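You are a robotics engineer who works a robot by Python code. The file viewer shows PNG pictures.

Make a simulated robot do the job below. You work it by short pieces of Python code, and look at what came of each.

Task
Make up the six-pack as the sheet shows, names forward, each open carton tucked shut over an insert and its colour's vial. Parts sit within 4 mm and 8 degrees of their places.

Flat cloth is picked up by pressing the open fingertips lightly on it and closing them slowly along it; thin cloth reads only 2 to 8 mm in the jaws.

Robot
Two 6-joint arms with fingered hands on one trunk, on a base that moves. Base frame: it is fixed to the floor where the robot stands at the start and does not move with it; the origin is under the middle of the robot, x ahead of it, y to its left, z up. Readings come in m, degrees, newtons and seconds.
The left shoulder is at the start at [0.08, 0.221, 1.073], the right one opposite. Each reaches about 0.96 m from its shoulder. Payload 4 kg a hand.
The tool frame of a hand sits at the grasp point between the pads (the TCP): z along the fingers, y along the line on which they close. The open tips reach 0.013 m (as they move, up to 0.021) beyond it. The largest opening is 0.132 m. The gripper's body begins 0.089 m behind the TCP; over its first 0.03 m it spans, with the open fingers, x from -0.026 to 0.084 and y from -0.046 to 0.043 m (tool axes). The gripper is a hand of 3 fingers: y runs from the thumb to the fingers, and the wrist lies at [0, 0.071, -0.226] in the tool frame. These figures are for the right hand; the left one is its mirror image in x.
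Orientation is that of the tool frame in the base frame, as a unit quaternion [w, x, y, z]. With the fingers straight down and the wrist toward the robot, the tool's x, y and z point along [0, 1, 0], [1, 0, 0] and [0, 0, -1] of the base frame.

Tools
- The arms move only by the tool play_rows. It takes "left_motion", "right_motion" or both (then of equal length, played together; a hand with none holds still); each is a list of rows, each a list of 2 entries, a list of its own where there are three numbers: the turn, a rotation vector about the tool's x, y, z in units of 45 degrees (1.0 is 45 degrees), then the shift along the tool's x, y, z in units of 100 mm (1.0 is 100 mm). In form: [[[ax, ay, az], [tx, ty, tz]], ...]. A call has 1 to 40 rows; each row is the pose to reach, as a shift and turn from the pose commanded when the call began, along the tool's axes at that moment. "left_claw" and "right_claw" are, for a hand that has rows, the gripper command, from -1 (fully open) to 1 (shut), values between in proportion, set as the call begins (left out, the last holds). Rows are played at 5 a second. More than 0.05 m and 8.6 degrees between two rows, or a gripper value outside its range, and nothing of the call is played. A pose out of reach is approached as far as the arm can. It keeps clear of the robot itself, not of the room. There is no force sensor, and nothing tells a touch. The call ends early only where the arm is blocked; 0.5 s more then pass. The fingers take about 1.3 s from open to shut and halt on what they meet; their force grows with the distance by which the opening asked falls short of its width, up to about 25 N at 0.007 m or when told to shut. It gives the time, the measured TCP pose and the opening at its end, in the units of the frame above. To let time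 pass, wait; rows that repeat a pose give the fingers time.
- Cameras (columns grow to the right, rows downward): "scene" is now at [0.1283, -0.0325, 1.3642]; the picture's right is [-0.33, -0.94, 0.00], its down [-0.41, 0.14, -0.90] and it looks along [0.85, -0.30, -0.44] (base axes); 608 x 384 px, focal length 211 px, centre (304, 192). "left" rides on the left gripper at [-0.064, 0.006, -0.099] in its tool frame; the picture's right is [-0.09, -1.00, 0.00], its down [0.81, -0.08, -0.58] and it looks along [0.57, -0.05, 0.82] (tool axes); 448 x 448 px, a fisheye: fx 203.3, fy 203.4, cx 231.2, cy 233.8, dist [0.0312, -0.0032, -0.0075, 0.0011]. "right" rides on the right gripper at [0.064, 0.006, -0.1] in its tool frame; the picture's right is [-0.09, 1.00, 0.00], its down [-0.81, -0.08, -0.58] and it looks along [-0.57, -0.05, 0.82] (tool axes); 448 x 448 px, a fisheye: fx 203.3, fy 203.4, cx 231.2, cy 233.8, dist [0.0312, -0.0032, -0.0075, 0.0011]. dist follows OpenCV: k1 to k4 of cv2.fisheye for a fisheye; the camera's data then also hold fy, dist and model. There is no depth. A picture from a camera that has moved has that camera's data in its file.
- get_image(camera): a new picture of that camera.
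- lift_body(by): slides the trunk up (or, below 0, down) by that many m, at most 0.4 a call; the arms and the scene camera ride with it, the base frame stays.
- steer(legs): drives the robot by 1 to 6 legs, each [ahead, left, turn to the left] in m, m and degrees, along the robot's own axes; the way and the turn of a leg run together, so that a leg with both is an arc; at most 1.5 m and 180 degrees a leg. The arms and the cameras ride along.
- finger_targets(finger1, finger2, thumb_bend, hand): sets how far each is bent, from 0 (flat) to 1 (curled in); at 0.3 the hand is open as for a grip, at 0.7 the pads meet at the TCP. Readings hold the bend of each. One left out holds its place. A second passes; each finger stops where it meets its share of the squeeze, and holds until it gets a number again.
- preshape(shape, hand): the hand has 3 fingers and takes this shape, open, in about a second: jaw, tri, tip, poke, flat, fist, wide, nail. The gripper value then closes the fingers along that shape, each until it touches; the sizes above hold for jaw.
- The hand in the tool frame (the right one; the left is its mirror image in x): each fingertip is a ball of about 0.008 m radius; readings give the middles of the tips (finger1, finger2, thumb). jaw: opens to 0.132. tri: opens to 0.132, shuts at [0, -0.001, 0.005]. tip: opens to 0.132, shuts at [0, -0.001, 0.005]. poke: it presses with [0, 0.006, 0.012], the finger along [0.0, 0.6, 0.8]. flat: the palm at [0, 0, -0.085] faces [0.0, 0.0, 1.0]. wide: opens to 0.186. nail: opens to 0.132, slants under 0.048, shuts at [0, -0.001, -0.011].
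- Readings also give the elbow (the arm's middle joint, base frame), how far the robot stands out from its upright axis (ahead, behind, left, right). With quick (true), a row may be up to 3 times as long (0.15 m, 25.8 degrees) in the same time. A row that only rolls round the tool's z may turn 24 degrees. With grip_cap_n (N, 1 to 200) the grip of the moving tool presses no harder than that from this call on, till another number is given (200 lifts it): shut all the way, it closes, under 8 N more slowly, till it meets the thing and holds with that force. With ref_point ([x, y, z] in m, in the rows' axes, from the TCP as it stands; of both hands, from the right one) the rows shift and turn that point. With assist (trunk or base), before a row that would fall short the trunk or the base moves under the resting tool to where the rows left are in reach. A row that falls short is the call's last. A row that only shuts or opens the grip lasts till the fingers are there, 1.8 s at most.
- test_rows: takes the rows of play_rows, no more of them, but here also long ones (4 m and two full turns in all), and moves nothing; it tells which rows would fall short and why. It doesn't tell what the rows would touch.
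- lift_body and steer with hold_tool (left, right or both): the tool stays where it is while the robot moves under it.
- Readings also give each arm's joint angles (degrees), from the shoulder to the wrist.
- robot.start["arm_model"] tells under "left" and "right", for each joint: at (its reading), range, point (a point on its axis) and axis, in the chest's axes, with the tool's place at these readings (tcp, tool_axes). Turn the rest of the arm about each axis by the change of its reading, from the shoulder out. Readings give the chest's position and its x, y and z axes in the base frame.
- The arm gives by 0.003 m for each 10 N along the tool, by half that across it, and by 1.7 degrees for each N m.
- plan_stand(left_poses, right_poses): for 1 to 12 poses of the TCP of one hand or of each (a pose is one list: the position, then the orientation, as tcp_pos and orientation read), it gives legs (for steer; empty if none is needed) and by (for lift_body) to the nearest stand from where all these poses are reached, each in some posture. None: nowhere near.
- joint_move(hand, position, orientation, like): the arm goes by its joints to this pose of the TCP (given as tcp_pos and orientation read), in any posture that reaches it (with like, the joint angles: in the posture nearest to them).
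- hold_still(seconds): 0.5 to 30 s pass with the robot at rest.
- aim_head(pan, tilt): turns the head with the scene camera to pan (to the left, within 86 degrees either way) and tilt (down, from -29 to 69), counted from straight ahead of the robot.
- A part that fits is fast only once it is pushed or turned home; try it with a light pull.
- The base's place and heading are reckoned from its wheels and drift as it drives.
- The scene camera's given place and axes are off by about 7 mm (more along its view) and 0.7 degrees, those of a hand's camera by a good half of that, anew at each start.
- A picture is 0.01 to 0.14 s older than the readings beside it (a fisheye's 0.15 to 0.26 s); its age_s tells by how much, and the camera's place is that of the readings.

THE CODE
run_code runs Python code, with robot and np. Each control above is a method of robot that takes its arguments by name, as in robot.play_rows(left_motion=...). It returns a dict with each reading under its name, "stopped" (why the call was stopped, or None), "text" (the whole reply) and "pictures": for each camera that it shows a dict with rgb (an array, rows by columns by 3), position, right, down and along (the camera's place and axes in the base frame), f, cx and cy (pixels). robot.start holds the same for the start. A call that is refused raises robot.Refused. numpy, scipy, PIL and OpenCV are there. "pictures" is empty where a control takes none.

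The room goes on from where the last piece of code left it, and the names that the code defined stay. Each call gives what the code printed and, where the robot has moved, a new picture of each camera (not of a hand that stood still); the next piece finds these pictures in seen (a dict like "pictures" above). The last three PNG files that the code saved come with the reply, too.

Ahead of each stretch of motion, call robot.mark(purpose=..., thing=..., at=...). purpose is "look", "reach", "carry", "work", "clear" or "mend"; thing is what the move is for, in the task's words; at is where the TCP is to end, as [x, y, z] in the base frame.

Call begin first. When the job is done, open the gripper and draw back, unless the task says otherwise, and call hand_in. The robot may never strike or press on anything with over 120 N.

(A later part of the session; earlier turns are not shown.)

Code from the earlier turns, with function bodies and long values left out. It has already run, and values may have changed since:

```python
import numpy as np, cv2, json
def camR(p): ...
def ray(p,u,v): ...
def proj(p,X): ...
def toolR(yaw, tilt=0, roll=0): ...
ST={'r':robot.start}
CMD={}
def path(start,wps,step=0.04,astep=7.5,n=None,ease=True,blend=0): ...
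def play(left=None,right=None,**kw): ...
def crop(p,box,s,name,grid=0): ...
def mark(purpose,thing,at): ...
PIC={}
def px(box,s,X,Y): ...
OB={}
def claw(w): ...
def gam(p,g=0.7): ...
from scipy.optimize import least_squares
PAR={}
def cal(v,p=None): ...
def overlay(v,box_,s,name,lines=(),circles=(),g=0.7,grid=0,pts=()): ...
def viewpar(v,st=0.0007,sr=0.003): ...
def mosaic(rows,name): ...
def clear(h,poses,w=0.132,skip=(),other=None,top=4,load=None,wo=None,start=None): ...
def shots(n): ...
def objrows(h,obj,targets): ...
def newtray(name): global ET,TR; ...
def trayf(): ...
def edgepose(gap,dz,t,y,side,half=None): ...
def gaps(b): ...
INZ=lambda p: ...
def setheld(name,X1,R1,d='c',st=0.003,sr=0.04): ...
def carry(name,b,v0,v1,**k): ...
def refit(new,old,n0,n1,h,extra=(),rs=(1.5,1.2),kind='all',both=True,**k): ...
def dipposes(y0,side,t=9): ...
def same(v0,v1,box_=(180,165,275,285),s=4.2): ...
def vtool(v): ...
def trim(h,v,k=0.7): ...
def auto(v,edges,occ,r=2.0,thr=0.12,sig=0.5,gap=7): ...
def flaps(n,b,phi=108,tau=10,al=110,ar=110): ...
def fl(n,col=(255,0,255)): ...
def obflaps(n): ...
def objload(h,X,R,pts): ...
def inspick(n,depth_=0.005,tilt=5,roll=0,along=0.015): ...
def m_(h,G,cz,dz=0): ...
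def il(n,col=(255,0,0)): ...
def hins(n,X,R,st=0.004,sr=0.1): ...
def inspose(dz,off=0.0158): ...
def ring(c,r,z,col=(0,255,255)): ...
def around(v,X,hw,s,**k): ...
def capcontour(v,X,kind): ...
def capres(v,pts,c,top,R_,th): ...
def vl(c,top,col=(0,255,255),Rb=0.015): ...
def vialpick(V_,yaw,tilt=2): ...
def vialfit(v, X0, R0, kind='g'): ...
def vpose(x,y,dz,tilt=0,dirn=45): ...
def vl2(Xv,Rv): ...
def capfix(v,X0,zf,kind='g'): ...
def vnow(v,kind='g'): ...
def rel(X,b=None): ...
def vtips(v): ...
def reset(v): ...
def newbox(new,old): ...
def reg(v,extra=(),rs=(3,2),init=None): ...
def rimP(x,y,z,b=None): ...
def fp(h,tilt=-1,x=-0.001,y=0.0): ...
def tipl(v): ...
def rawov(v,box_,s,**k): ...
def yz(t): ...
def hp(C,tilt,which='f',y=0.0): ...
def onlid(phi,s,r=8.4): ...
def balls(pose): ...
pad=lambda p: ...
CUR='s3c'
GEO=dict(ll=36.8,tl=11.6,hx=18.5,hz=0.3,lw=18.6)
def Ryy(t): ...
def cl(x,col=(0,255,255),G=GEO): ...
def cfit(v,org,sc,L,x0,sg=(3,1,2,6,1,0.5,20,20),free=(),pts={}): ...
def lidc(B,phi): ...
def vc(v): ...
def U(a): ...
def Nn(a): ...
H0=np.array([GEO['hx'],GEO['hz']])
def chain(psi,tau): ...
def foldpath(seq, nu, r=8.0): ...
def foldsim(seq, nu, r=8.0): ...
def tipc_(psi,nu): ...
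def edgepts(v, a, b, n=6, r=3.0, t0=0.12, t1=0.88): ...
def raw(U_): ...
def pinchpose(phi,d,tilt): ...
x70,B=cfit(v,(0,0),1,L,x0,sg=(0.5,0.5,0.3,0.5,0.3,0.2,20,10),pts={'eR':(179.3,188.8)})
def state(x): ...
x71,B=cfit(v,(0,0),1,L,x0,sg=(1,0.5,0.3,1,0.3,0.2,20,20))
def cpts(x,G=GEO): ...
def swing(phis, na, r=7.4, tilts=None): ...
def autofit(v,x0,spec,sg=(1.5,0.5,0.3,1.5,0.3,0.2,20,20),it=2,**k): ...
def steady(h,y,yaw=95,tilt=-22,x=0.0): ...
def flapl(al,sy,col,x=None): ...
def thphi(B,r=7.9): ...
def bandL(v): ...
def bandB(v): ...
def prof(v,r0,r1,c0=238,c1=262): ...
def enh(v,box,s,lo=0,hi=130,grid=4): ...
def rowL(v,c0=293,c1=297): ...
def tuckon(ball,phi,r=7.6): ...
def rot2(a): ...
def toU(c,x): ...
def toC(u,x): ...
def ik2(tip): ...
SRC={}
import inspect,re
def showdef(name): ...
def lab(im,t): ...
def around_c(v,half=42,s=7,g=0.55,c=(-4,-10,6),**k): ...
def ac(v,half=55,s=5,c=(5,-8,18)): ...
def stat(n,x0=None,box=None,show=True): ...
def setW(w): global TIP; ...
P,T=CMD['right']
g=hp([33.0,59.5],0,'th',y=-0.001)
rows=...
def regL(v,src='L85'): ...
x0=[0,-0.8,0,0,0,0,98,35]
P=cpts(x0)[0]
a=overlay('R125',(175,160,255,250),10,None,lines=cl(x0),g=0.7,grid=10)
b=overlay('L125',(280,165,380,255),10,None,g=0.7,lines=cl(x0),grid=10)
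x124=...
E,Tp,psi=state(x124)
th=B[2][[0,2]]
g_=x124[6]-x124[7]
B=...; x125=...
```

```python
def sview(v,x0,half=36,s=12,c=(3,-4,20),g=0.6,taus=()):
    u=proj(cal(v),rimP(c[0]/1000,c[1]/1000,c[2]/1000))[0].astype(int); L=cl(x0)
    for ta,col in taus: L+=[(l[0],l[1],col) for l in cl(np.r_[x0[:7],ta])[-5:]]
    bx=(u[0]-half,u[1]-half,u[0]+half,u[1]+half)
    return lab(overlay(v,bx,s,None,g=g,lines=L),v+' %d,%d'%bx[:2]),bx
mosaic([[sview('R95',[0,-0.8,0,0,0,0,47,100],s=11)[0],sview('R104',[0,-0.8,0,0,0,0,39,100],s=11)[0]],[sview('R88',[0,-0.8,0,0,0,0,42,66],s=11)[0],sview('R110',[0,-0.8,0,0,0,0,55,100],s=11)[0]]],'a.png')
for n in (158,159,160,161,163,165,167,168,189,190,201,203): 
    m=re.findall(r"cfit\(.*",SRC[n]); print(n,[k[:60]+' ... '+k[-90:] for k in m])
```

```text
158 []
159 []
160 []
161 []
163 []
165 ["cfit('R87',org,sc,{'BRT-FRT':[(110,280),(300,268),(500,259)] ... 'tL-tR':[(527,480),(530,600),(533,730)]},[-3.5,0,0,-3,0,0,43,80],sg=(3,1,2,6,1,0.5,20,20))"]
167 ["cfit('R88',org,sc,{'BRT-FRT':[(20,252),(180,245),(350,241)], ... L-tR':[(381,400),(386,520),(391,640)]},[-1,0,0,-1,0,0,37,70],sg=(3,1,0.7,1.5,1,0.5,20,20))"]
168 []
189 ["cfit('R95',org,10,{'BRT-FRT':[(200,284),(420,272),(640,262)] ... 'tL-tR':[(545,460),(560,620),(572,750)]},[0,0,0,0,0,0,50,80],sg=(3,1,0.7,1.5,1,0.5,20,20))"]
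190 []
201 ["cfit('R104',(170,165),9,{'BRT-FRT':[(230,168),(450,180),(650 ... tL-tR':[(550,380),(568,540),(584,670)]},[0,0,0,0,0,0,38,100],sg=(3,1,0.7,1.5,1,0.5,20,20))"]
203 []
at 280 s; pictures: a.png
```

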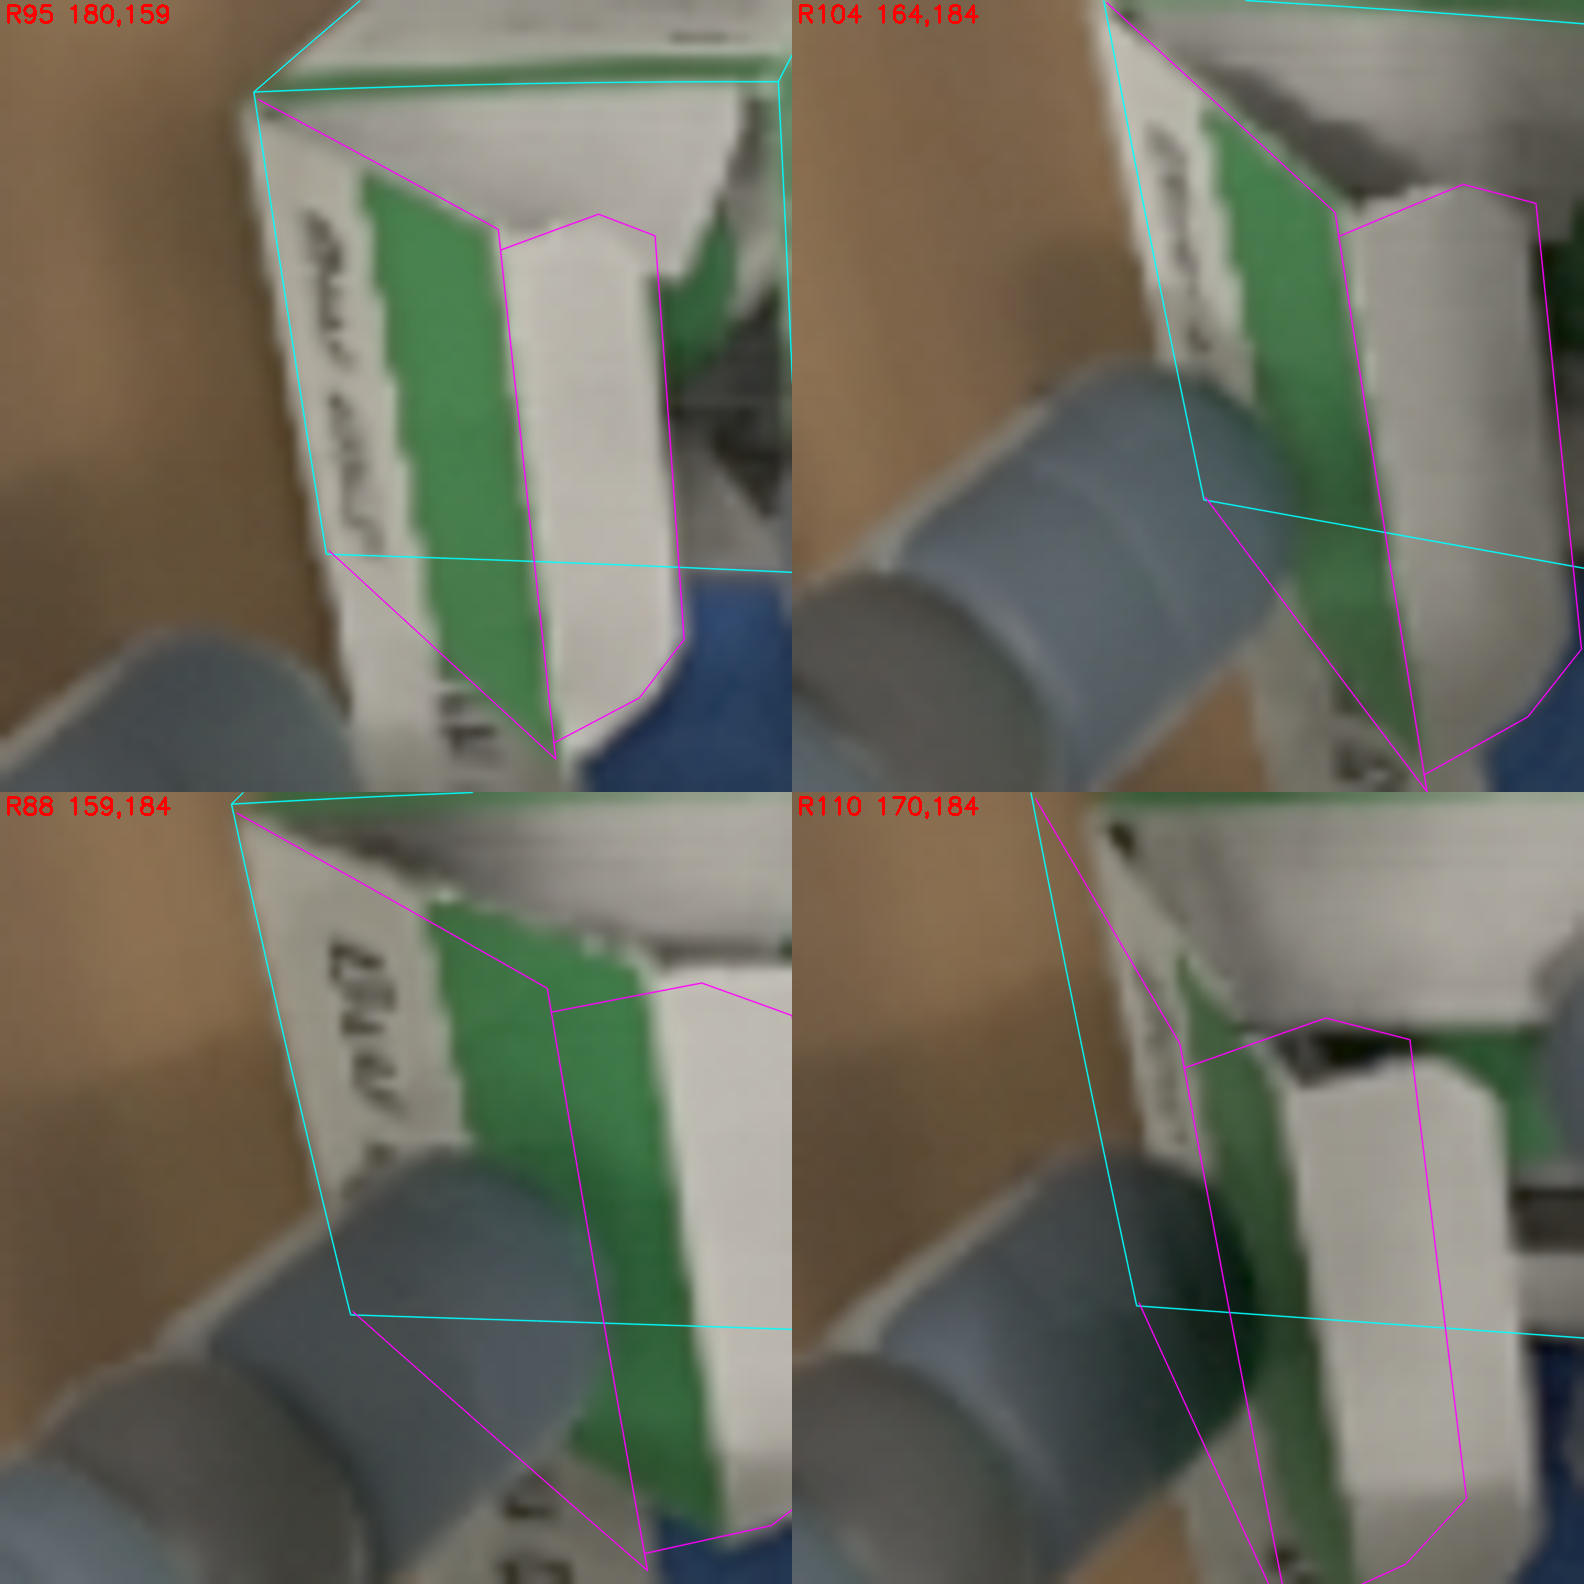

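```python
trim('right','R125',0.6)
print(balls(CMD['right']))
E,Tp,psi=state(x125)
seq=[(psi,34,0),(psi+0.7,50,0),(psi+2,68,0),(psi+3.5,86,0),(psi+5,103,0),(psi+6.5,118,0)]
FS=foldsim(seq,8,7.5)
for o_,s_ in zip(FS,seq): print(np.round(s_),np.round(o_[0],1),round(o_[2]),round(o_[3],1),round(np.linalg.norm(o_[0]-H0),1))
rows=[hp([29,61],0,'th',y=-0.001),hp([21,60],0,'th',y=-0.001),hp([19,57.5],0,'th',y=-0.001)]+[hp(c,t,'th',y=-0.001) for c,t,_,_ in FS]
mark('mend','tuck flap of the green carton',rows[-1][0])
r=play(right=rows)
shots(126); reg('R126',init='R71'); regL('L126','L125'); print(rel(vtips('R126')))
x0=[0,-0.8,0,0,0,0,FS[-1][2],88]
a=overlay('R126',(145,160,245,260),9,None,lines=cl(x0),g=0.8,grid=10); b=overlay('L126',(280,150,380,250),9,None,g=0.7,lines=cl(x0),grid=10)
mosaic([[a,b]],'a.png')
```

```text
trim right [3.5 0.2 0.2] [ 0.33 -0.78 -0.15]
[array([-42.7,  58.2]), array([35.1, 59.8])]
[89. 34.  0.] [18.8 54.8] 97 11.8 54.5
[90. 50.  0.] [19.4 53. ] 101 11.8 52.7
[91. 68.  0.] [20.4 50.4] 106 11.8 50.1
[93. 86.  0.] [21.3 47.1] 110 11.8 46.9
[ 94. 103.   0.] [22.1 43.7] 113 11.8 43.5
[ 96. 118.   0.] [22.7 40.7] 114 10.4 40.6
t 282.5 stopped None chest [0.2783, -0.0043, 1.4718]
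  right [ 0.3908 -0.0987  0.9438] err mm [-1.9  0.2  3.8] deg 0.5 w 0.0612 q [-27.3, -16.3, 0.0, 124.0, -18.1, -71.6, -152.1]
R126 t0=-2.1(0.3) r0=0.1(0.1) t1=1.3(0.3) r1=0.5(0.1) t2=-0.8(0.2) r2=0.2(0.1)
[[-55.6 -11.3  44.1]
 [-53.1  12.   44.4]
 [ 24.7  -0.5  45.3]]
at 282 s; pictures: scene, right, a.png
```

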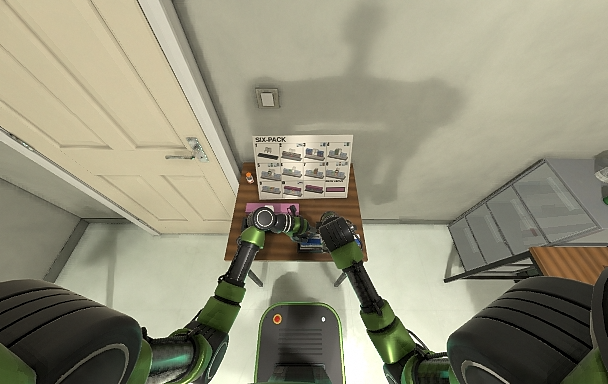

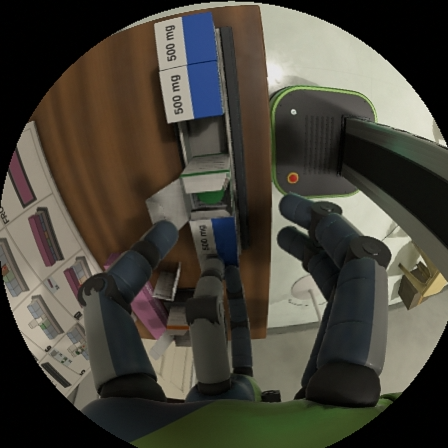

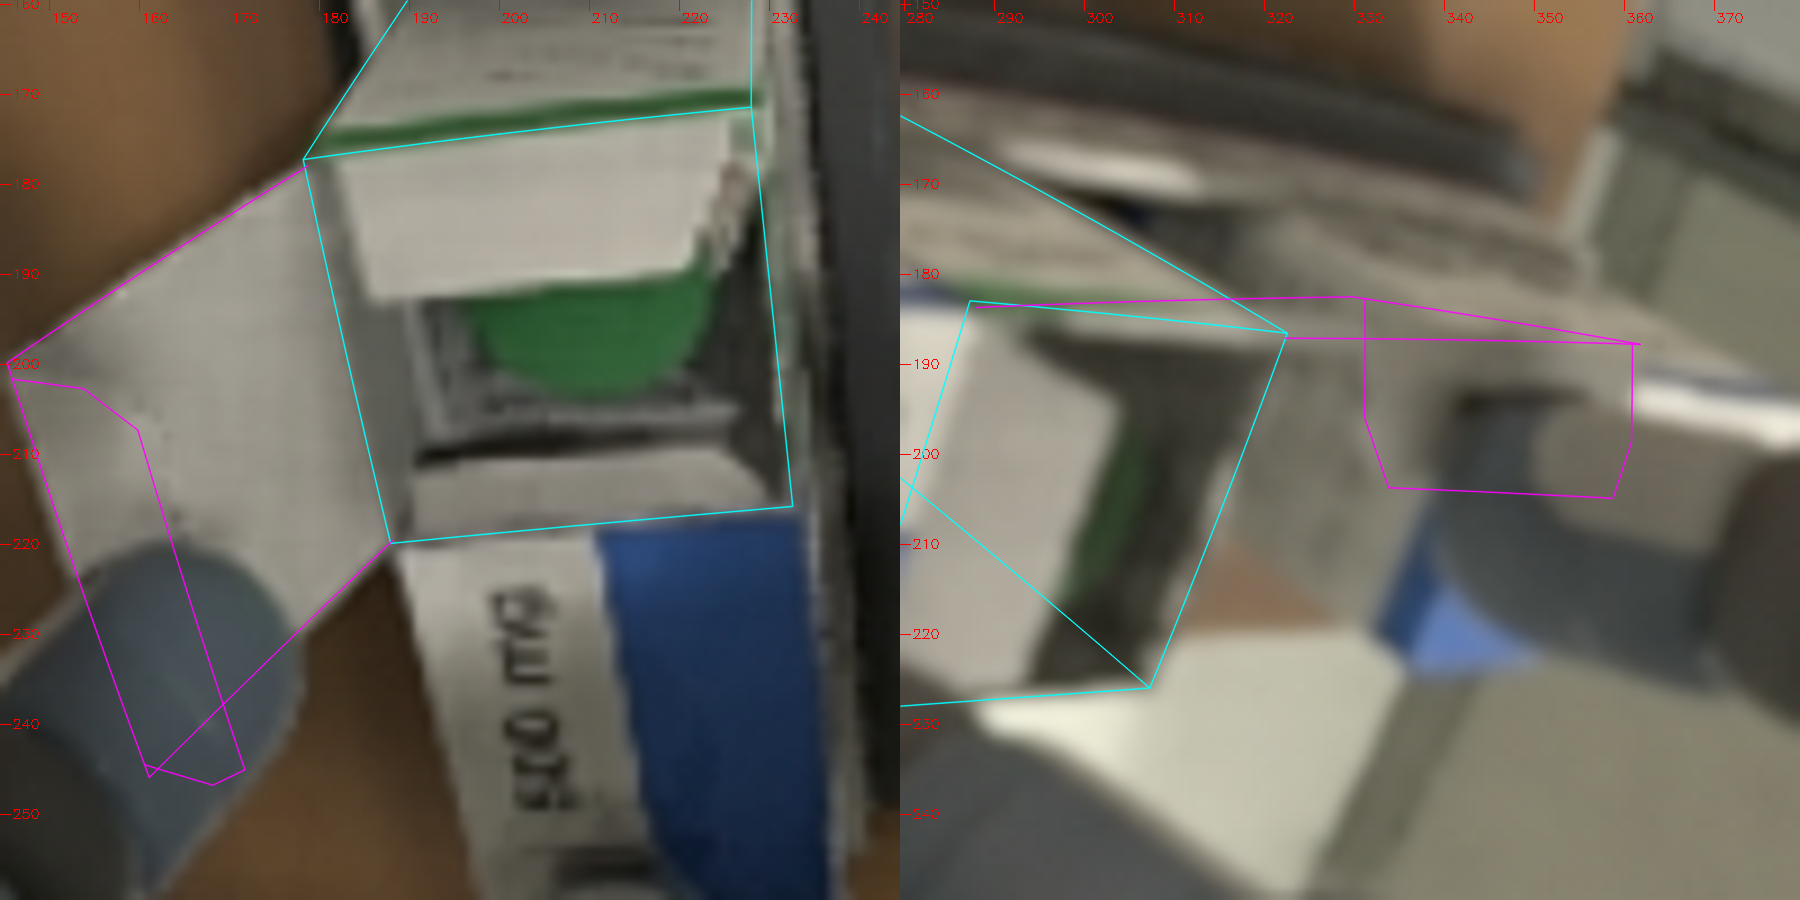

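```python
def enh2(v,box,s,lo,hi,lines=(),grid=4):
    keep=PIC[v]['rgb']; a=keep.astype(float); PIC[v]['rgb']=(np.clip((a-lo)/(hi-lo),0,1)*255).astype(np.uint8)
    try: im=overlay(v,box,s,None,g=1,lines=lines,grid=grid)
    finally: PIC[v]['rgb']=keep
    return im
L=[]
for ta,col in((55,(0,255,255)),(70,(255,255,0)),(85,(255,0,0))): L+=[(l[0],l[1],col) for l in cl([0,-0.8,0,0,0,0,114.5,ta])[-6:]]
mosaic([[enh2('R126',(138,188,184,256),11,60,170),enh2('R126',(138,188,184,256),11,60,170,L)],[enh2('L126',(312,170,372,215),14,50,150),enh2('L126',(312,170,372,215),14,50,150,L)]],'a.png')
print(ST['r']['right_fingertips'],ST['r']['right_bend'])
```

```text
[[0.0117, 0.0389, 0.005], [-0.0116, 0.0366, 0.0049], [0.0002, -0.0413, 0.0035]] [0.52, 0.52, 0.51]
at 282 s; pictures: a.png
```

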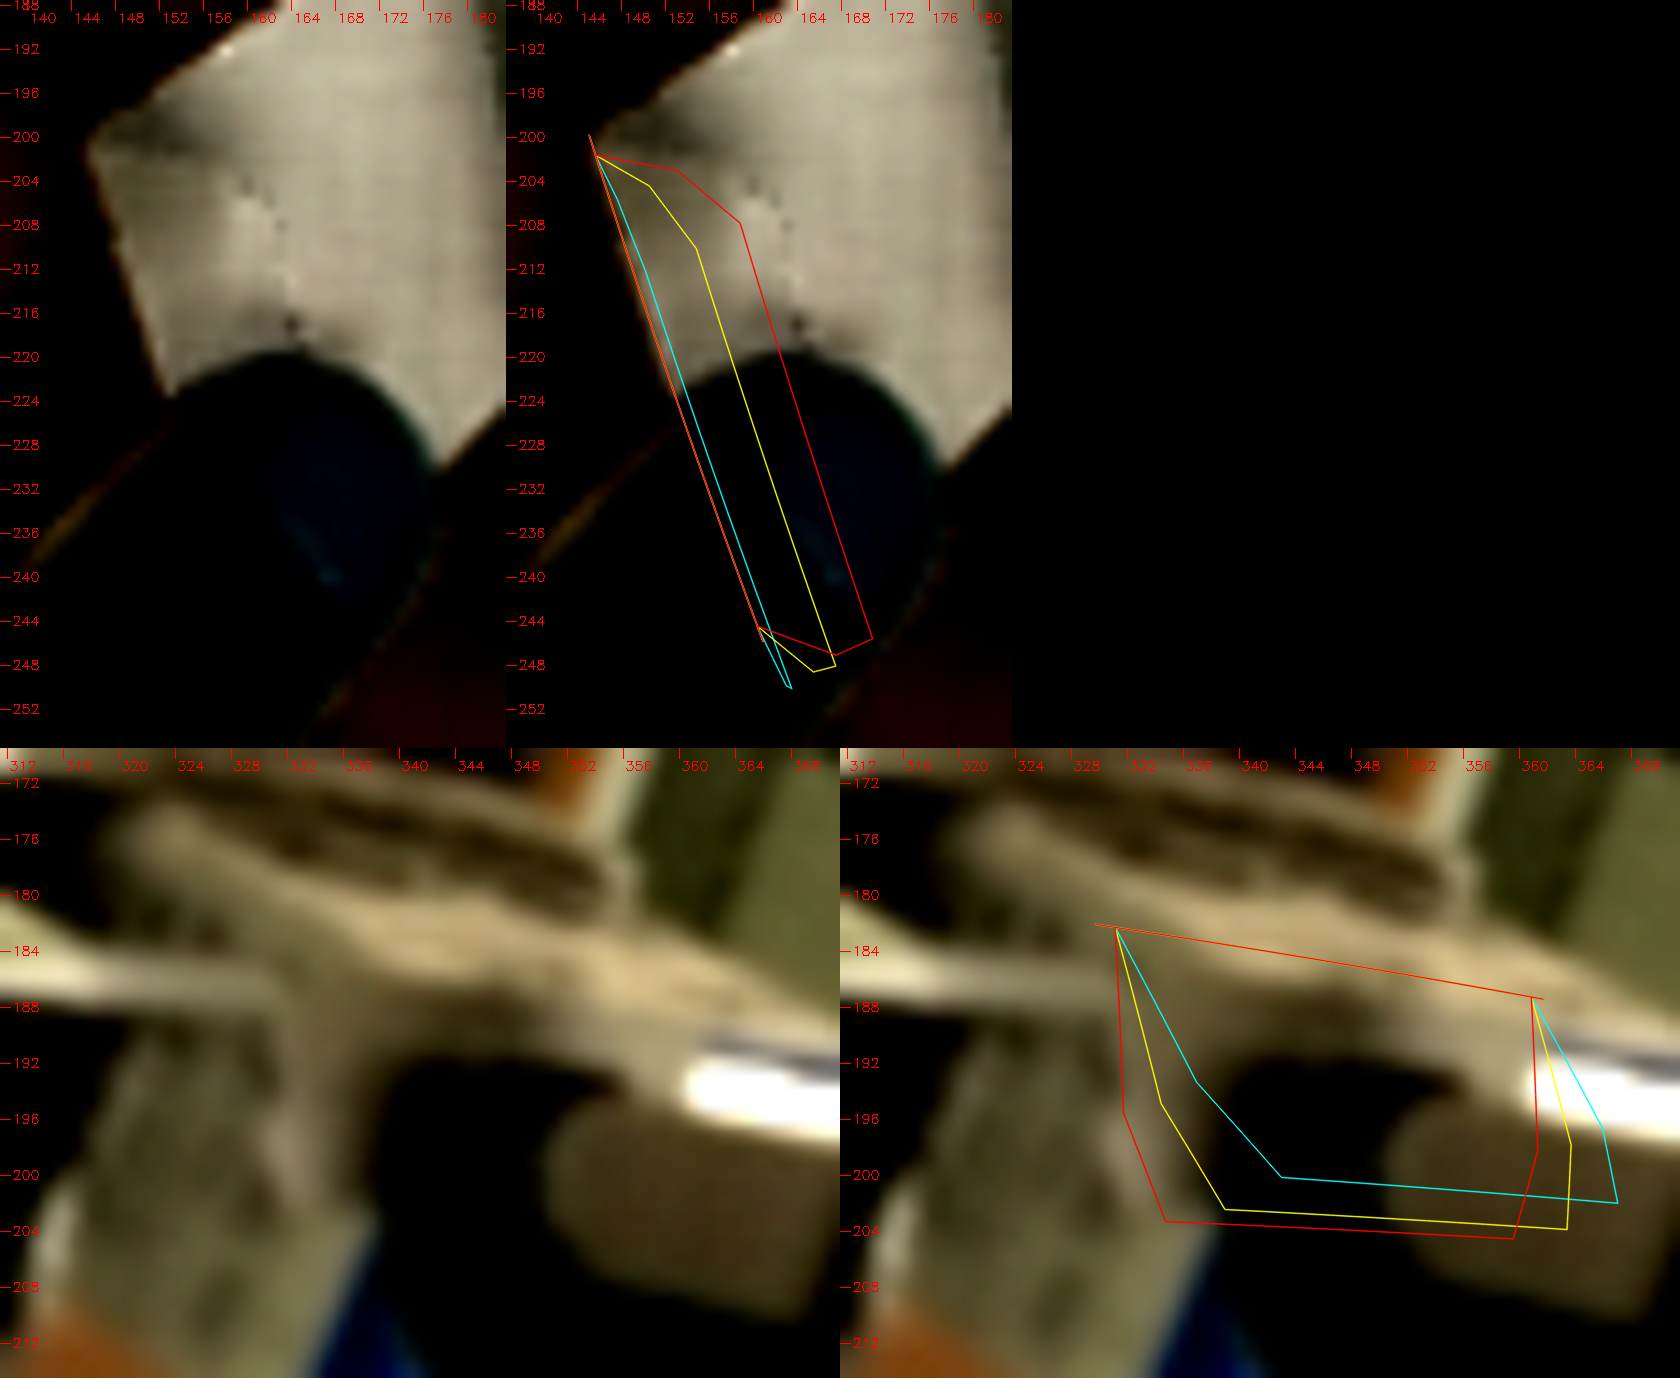

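```python
c0=balls(CMD['right'])[1]; print(c0)
r=play(right=[hp(c0+[0,2],0,'th',y=-0.001),hp(c0+[0,4.5],0,'th',y=-0.001)])
shots(127); reg('R127',init='R126'); regL('L127','L125'); print(rel(vtips('R127')),r['right_fingertips'])
L=[]
for ta,col in((70,(255,255,0)),(85,(255,0,0)),(100,(0,255,255))): L+=[(l[0],l[1],col) for l in cl([0,-0.8,0,0,0,0,113,ta])[-6:]]
mosaic([[enh2('R127',(138,188,184,256),11,60,170),enh2('R127',(138,188,184,256),11,60,170,L)],[enh2('L127',(312,170,372,215),14,50,150),enh2('L127',(312,170,372,215),14,50,150,L)]],'a.png')
```

```text
[22.7 40.7]
t 283.4 stopped None chest [0.2785, -0.0044, 1.4716]
  right [ 0.3902 -0.0991  0.9463] err mm [-2.5 -0.1  1.7] deg 0.7 w 0.057 q [-27.3, -16.2, 0.0, 124.4, -17.8, -72.6, -152.5]
R127 t0=-1.5(0.3) r0=0.0(0.1) t1=0.3(0.3) r1=0.4(0.1) t2=0.3(0.2) r2=0.0(0.1)
[[-57.  -11.6  45.6]
 [-54.5  11.7  45.8]
 [ 18.5  -0.3  45.1]] [[0.0117, 0.0389, 0.005], [-0.0116, 0.0366, 0.0049], [-0.0002, -0.0365, 0.0048]]
at 283 s; pictures: scene, right, a.png
```

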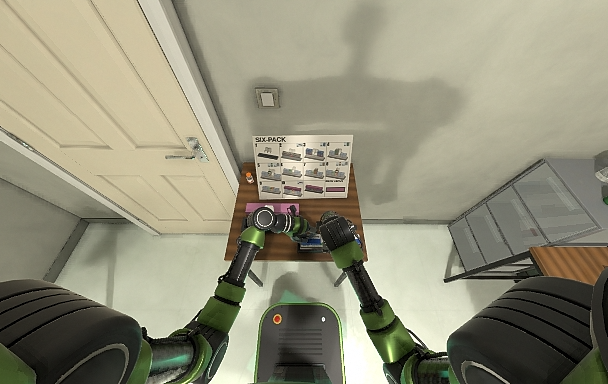

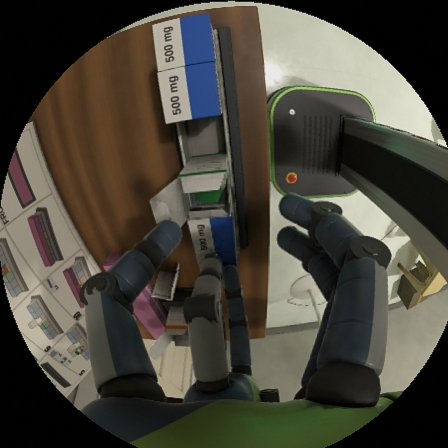

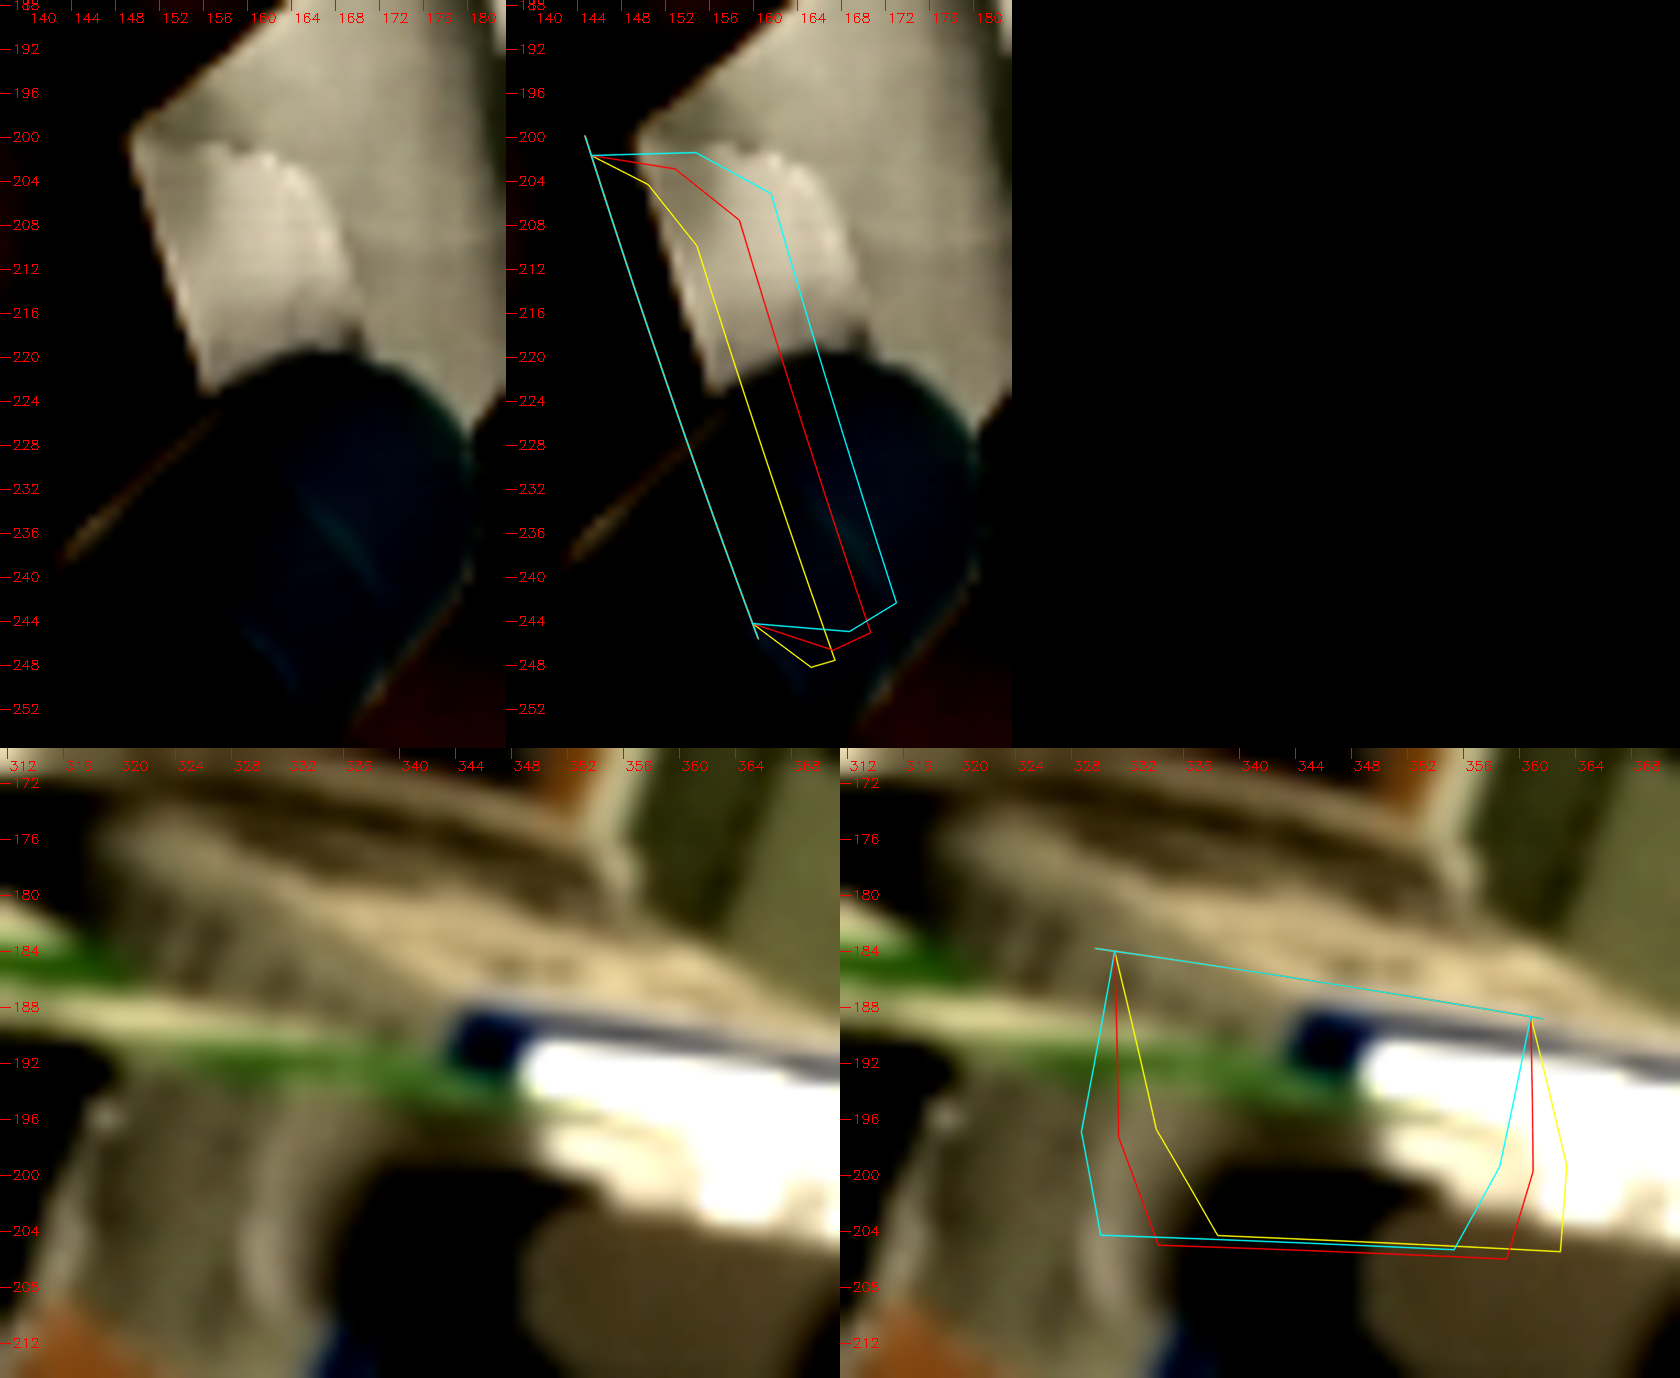

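```python
wp=[hp((23.5,52),-2,'th',y=-0.001),hp((27,57),-5,'th',y=-0.001),hp((41,58),-10,'th',y=-0.002),hp((58,46),-11,'th',y=-0.003),hp((-2,19),-5,'f',y=-0.0053)]
rows=path(CMD['right'],wp,step=0.012,astep=5,blend=0.4)
for q in rows: print(balls(q),end='; ')
clear('right',rows,w=0.06,skip=[k for k in OB if k.startswith(CUR)])
mark('mend','side flaps of the green carton',rows[-1][0])
r=play(right=rows)
r=robot.finger_targets(finger1=0.32,hand='right'); ST['r']=r; print(r['right_fingertips'],r['right_bend'])
shots(128); reg('R128',rs=(3,2,1.5)); regL('L128','L125'); print(rel(vtips('R128')))
x0=[0,-0.8,0,0,0,0,95,80]
a=overlay('R128',(195,155,305,275),8,None,lines=cl(x0),g=0.7,grid=10); b=overlay('L128',(265,160,375,270),8,None,g=0.7,lines=cl(x0),grid=10)
mosaic([[a,b]],'a.png')
```

```text
[array([-53.1,  47.9]), array([24.5, 52.8])]; [array([-43.8,  46.5]), array([33.2, 57.4])]; [array([-32.3,  40.8]), array([44.1, 55.8])]; [array([-22.6,  33.4]), array([53.6, 49.1])]; [array([-13.7,  26.9]), array([62.8, 40.7])]; [array([-5.4, 21.3]), array([71.8, 30.9])]; [array([-2., 19.]), array([75.4, 27. ])]; right rows 7 step 0.012 4.5 margin 18 dq 5 | s2 16mm r6 f; OTHER 21mm r6 f/th; s5 41mm r6 f; s1b 47mm r6 f
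t 285.4 stopped None chest [0.2785, -0.0043, 1.4717]
  right [ 0.441  -0.1037  0.9232] err mm [-4.2 -0.5  0.2] deg 0.5 w 0.0597 q [-23.6, -12.5, 0.0, 116.5, -18.5, -63.1, -153.8]
[[0.0124, 0.0689, 0.0056], [-0.0116, 0.0366, 0.0049], [-0.0004, -0.0383, 0.0041]] [0.33, 0.52, 0.52]
R128 t0=-1.2(0.2) r0=0.1(0.1) t1=0.9(0.3) r1=0.4(0.1) t2=1.3(0.2) r2=0.0(0.1)
[[-33.9 -17.4  16.5]
 [ -1.6   6.4  19.8]
 [ 72.9  -5.3  26.2]]
at 287 s; pictures: scene, right, a.png
```

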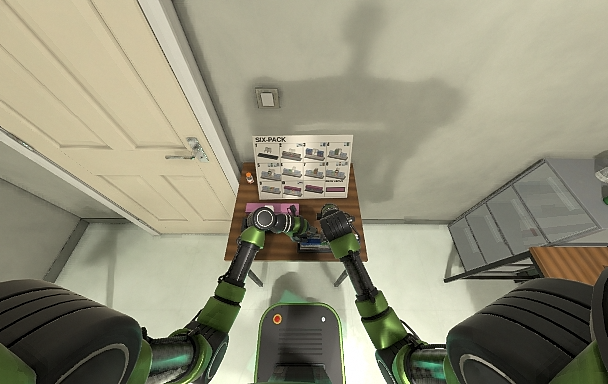

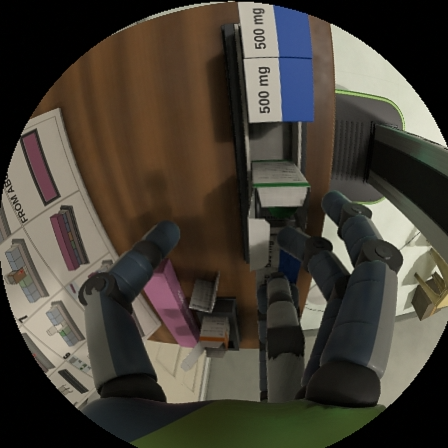

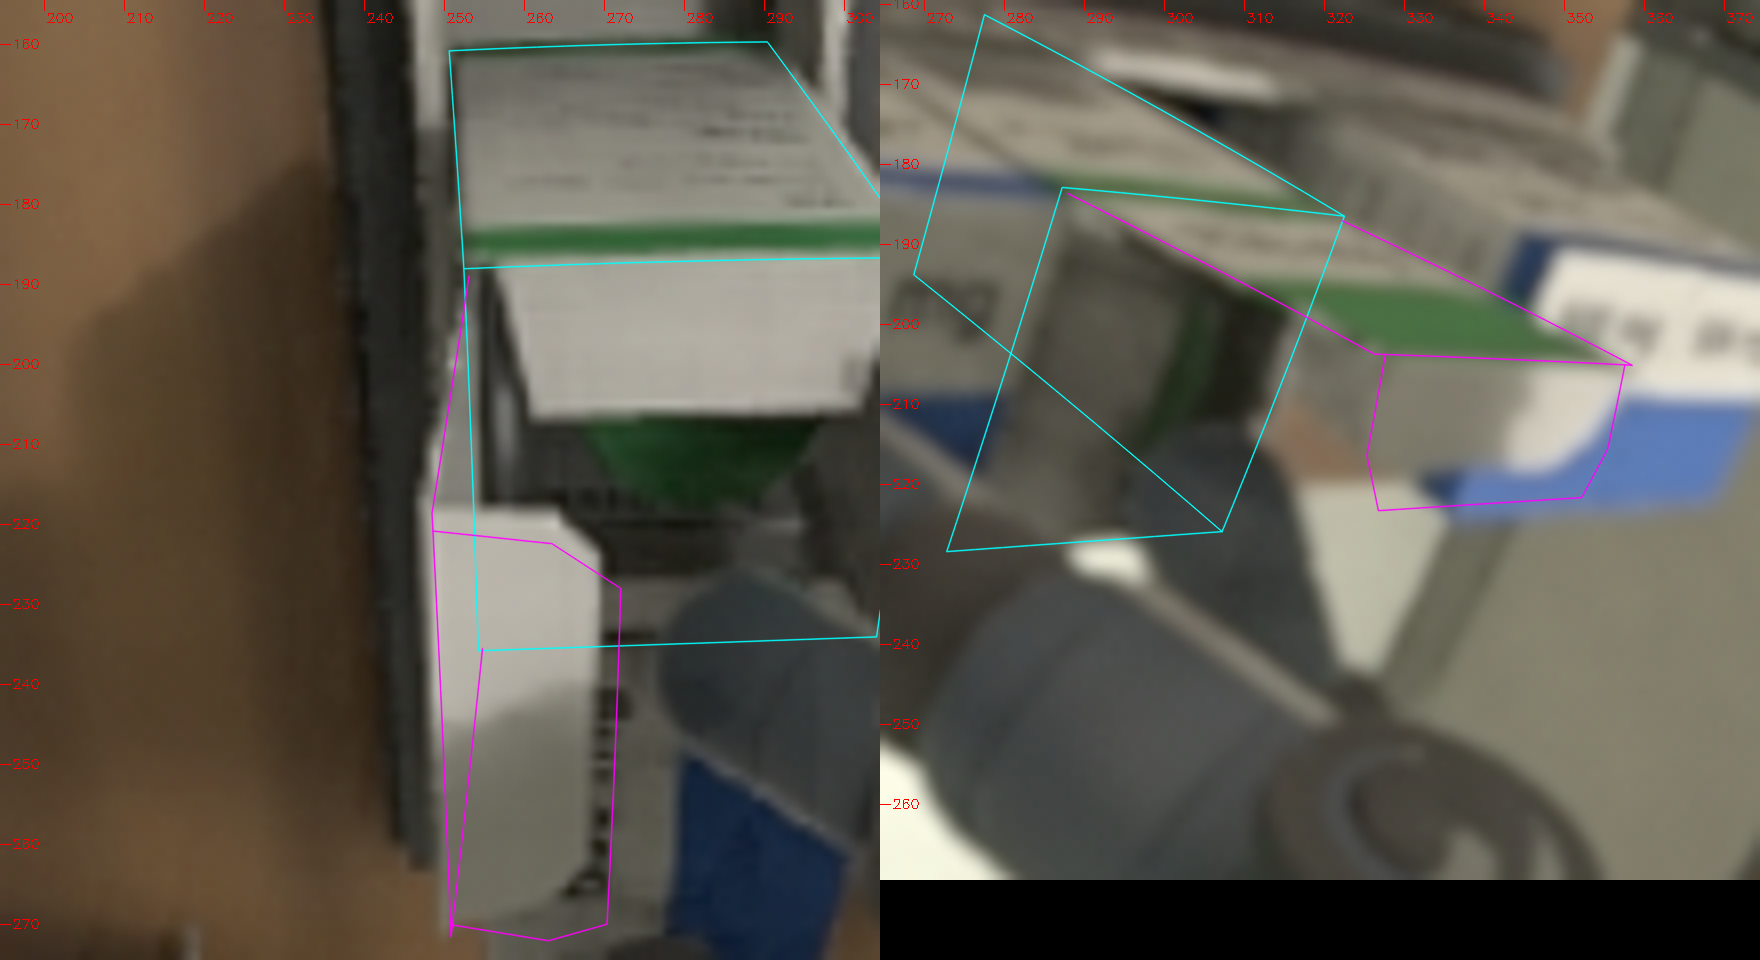

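```python
def jfit(VL,x0,sg=(1,0.5,0.3,1,0.3,0.2,20,20),free=(),quiet=False):
    # VL: {view:{edge:[(u,v) raw px]}}
    x0=np.array(x0,float); D={}
    for v,L in VL.items():
        p=cal(v); q=dict(PIC[v]); q['right'],q['down'],q['along']=np.eye(3)
        D[v]=(p,{k:np.array([ray(q,X,Y) for X,Y in U_]) for k,U_ in L.items()})
    def res(z,det=False):
        G=dict(GEO); G.update(zip(free,z[8:])); P=cpts(z[:8],G)[0]; o={}
        for v,(p,RY) in D.items():
            for k,r_ in RY.items():
                a,b=k.split('-'); N=np.cross(P[a]-p['position'],P[b]-p['position']); N/=np.linalg.norm(N); o[v+':'+k]=r_@(N@camR(p))*p['f']
        if det: return o
        return np.r_[np.concatenate(list(o.values()))/0.5,(z[:8]-x0)/sg,(z[8:]-[GEO[k] for k in free])/1.0]
    s=least_squares(res,np.r_[x0,[GEO[k] for k in free]],loss='soft_l1',f_scale=2); sd=np.sqrt(np.diag(np.linalg.inv(s.jac.T@s.jac)))
    print(' '.join('%s=%.1f(%.1f)'%t for t in zip(['dx','dy','dz','pitch','yaw','roll','phi','tau']+list(free),s.x,sd)),{k:np.round(e,1).tolist() for k,e in res(s.x,True).items() if np.abs(e).max()>0.9})
    return s.x[:8]
def PX(org,sc,pts,ox=0,oy=0): return [px(org,sc,X-ox,Y-oy) for X,Y in pts]
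o=(195,155); ol=(265,160)
VL={'R128':{'BRT-FRT':PX(o,8,[(500,254),(680,250),(860,248)]),'eL-eR':PX(o,8,[(424,540),(430,700),(438,860)]),'tL-tR':PX(o,8,[(601,570),(598,670),(590,840)]),'nR-mR':PX(o,8,[(470,506),(510,507),(550,508)]),'hR-eR':PX(o,8,[(450,370),(432,460)])},
    'L128':{'eL-eR':PX(ol,8,[(1400,356),(1480,360),(1570,363)],880),'tL-tR':PX(ol,8,[(1400,478),(1470,474),(1540,472)],880),'hL-eL':PX(ol,8,[(1130,234),(1220,280),(1300,322)],880),'nR-mR':PX(ol,8,[(1622,385),(1612,410)],880)}}
for fr_ in((),('tl','tw')): x128=jfit(VL,[0,-0.8,0,0,0,0,96,90],free=fr_)
o=(175,160); ol=(280,165)
VL5={'R125':{'BRT-FRT':PX(o,10,[(300,96),(500,76),(690,58)]),'hR-eR':PX(o,10,[(230,140),(180,215),(140,268)]),'eL-eR':PX(o,10,[(140,350),(180,540),(210,680)]),'tL-tR':PX(o,10,[(195,430),(235,620),(268,770)]),'hL-eL':PX(o,10,[(320,545),(275,655)])},
   'L125':{'eL-eR':PX(ol,10,[(1350,390),(1450,395),(1550,400)],800),'tL-tR':PX(ol,10,[(1440,557),(1530,554),(1620,550)],800),'hL-eL':PX(ol,10,[(960,225),(1100,295),(1220,352)],800)}}
for fr_ in((),('tl',)): jfit(VL5,[0,-0.8,0,0,0,0,96,35],free=fr_)
mosaic([[overlay('R128',(240,180,290,276),9,None,lines=cl(x128),g=0.7,grid=10),overlay('L128',(280,170,370,240),13,None,g=0.7,lines=cl(x128),grid=10)]],'a.png')
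```

```text
dx=-1.2(0.4) dy=-2.0(0.2) dz=0.4(0.3) pitch=-1.0(0.9) yaw=0.2(0.2) roll=0.1(0.2) phi=98.9(1.1) tau=106.4(1.9) {'R128:tL-tR': [-0.9, -1.0, -1.3], 'R128:nR-mR': [-1.0, -0.3, 0.4], 'L128:hL-eL': [0.1, 0.8, 1.5]}
dx=-1.0(0.4) dy=-1.7(0.2) dz=0.1(0.3) pitch=-0.3(0.8) yaw=0.3(0.3) roll=0.1(0.2) phi=97.5(1.1) tau=97.0(3.0) tl=10.8(0.2) tw=17.9(0.3) {'L128:hL-eL': [0.2, 0.7, 1.2]}
dx=0.2(0.4) dy=-0.9(0.2) dz=0.4(0.3) pitch=-1.3(0.9) yaw=0.1(0.2) roll=0.0(0.2) phi=97.4(1.2) tau=32.4(1.5) {}
dx=0.2(0.4) dy=-0.9(0.2) dz=0.4(0.3) pitch=-1.2(1.0) yaw=0.1(0.2) roll=0.0(0.2) phi=97.4(1.2) tau=32.3(1.7) tl=11.8(0.4) {}
at 287 s; pictures: a.png
```

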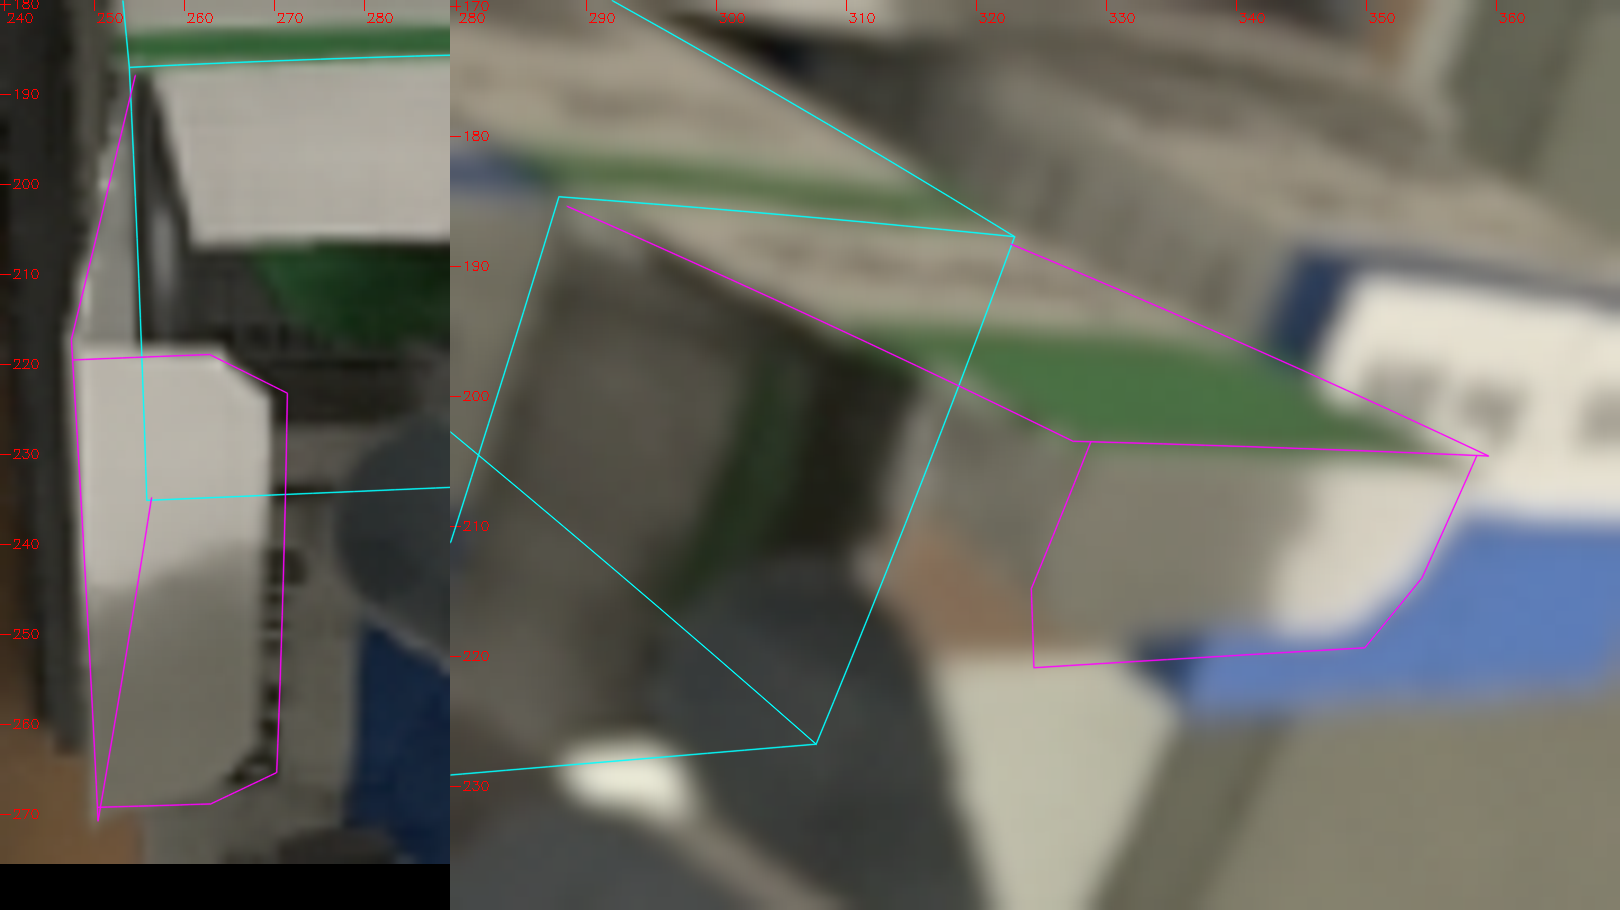

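```python
print([k for k in PIC if not (k[0] in 'RL' and k[1:].isdigit())])
for n in range(1,60):
    if 'sheet' in SRC.get(n,'').lower(): print(n, [l[:140] for l in SRC[n].split('\n') if 'sheet' in l.lower() or 'png' in l][:4])
```

```text
['S3', 'S4', 'S5', 'S8', 'S9', 'S10', 'S11', 'S14', 'L40a', 'S46', 'S53', 'S58', '_t', 'L61b', 'S63', 'S108', 'S117']
11 ["robot.mark(purpose='look',thing='sheet and parts',at=r['right_tcp_pos'])"]
13 ['  b1=[a(220,457),b(633,452)],b1b=[a(280,457),b(730,522)],b2=[a(724,575),c_(278,940),b(1078,1075)],sheetBL=[a(368,545),c_(122,953)],glid=[a(2']
15 ["mark('look','instruction sheet',P)"]
19 ["OB['sheet']=(np.array([0.672,0.03,0.95]),Ry(19),np.array([0.004,0.19,0.145]))"]
20 ["OB['sheet']=(np.array([0.692,0.003,0.95]),Ry(26),np.array([0.004,0.213,0.155]))"]
23 ["free('sheetBL',[0.625,0.215,0.82]); free('ocap',[0.72,0.26,0.875]); free('gcap',[0.475,-0.025,0.875])", '  b4_BLT=(987,540),b4_BRT=(1052,540),b3_FLT=(922,675),b3_FRT=(968,720),b3_BRT=(1021,678),b3_BLT=(975,636),sheetBL=(368,545),ocap=(284,360),g', '  b1_BRT=(197,72),b1_BRB=(338,152),b1_FRB=(310,265),b1_FLT=(105,190),b1_BLT=(135,72),sheetBL=(402,222),orange_FRT=(392,850),orange_BRT=(385,', "obs('R3',(0,120),4.5,0.8,table_BRT=(440,80),table_FRT=(1068,1040),nest_BRT=(868,922),nest_FRT=(972,1025),lid_BRT=(260,900),b2_BRT=(278,940),"]
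30 ["obs('R2',(0,10),5,0.7,table_BRT=(930,170),table_FLT=(100,1455),b3_FLT=(663,805),b3_FRT=(745,890),b3_BRT=(830,793),b3_BLT=(747,717),b3_BRB=(8"]
36 ["rep('sheetBL','b1','b3','c')", "sb=point('sheetBL'); OB['sheet']=(sb+Ry(26)@[0.003,-0.21,0.15],Ry(26),np.array([0.004,0.21,0.15]))"]
at 287 s; pictures: none, as the robot has not moved
```

```python
crop(PIC['R4'],(20,0,400,260),4.5,'a.png')
crop(gam(PIC['R128'],0.8),(0,100,140,380),5,'b.png');
```

```text
at 287 s; pictures: a.png, b.png
```

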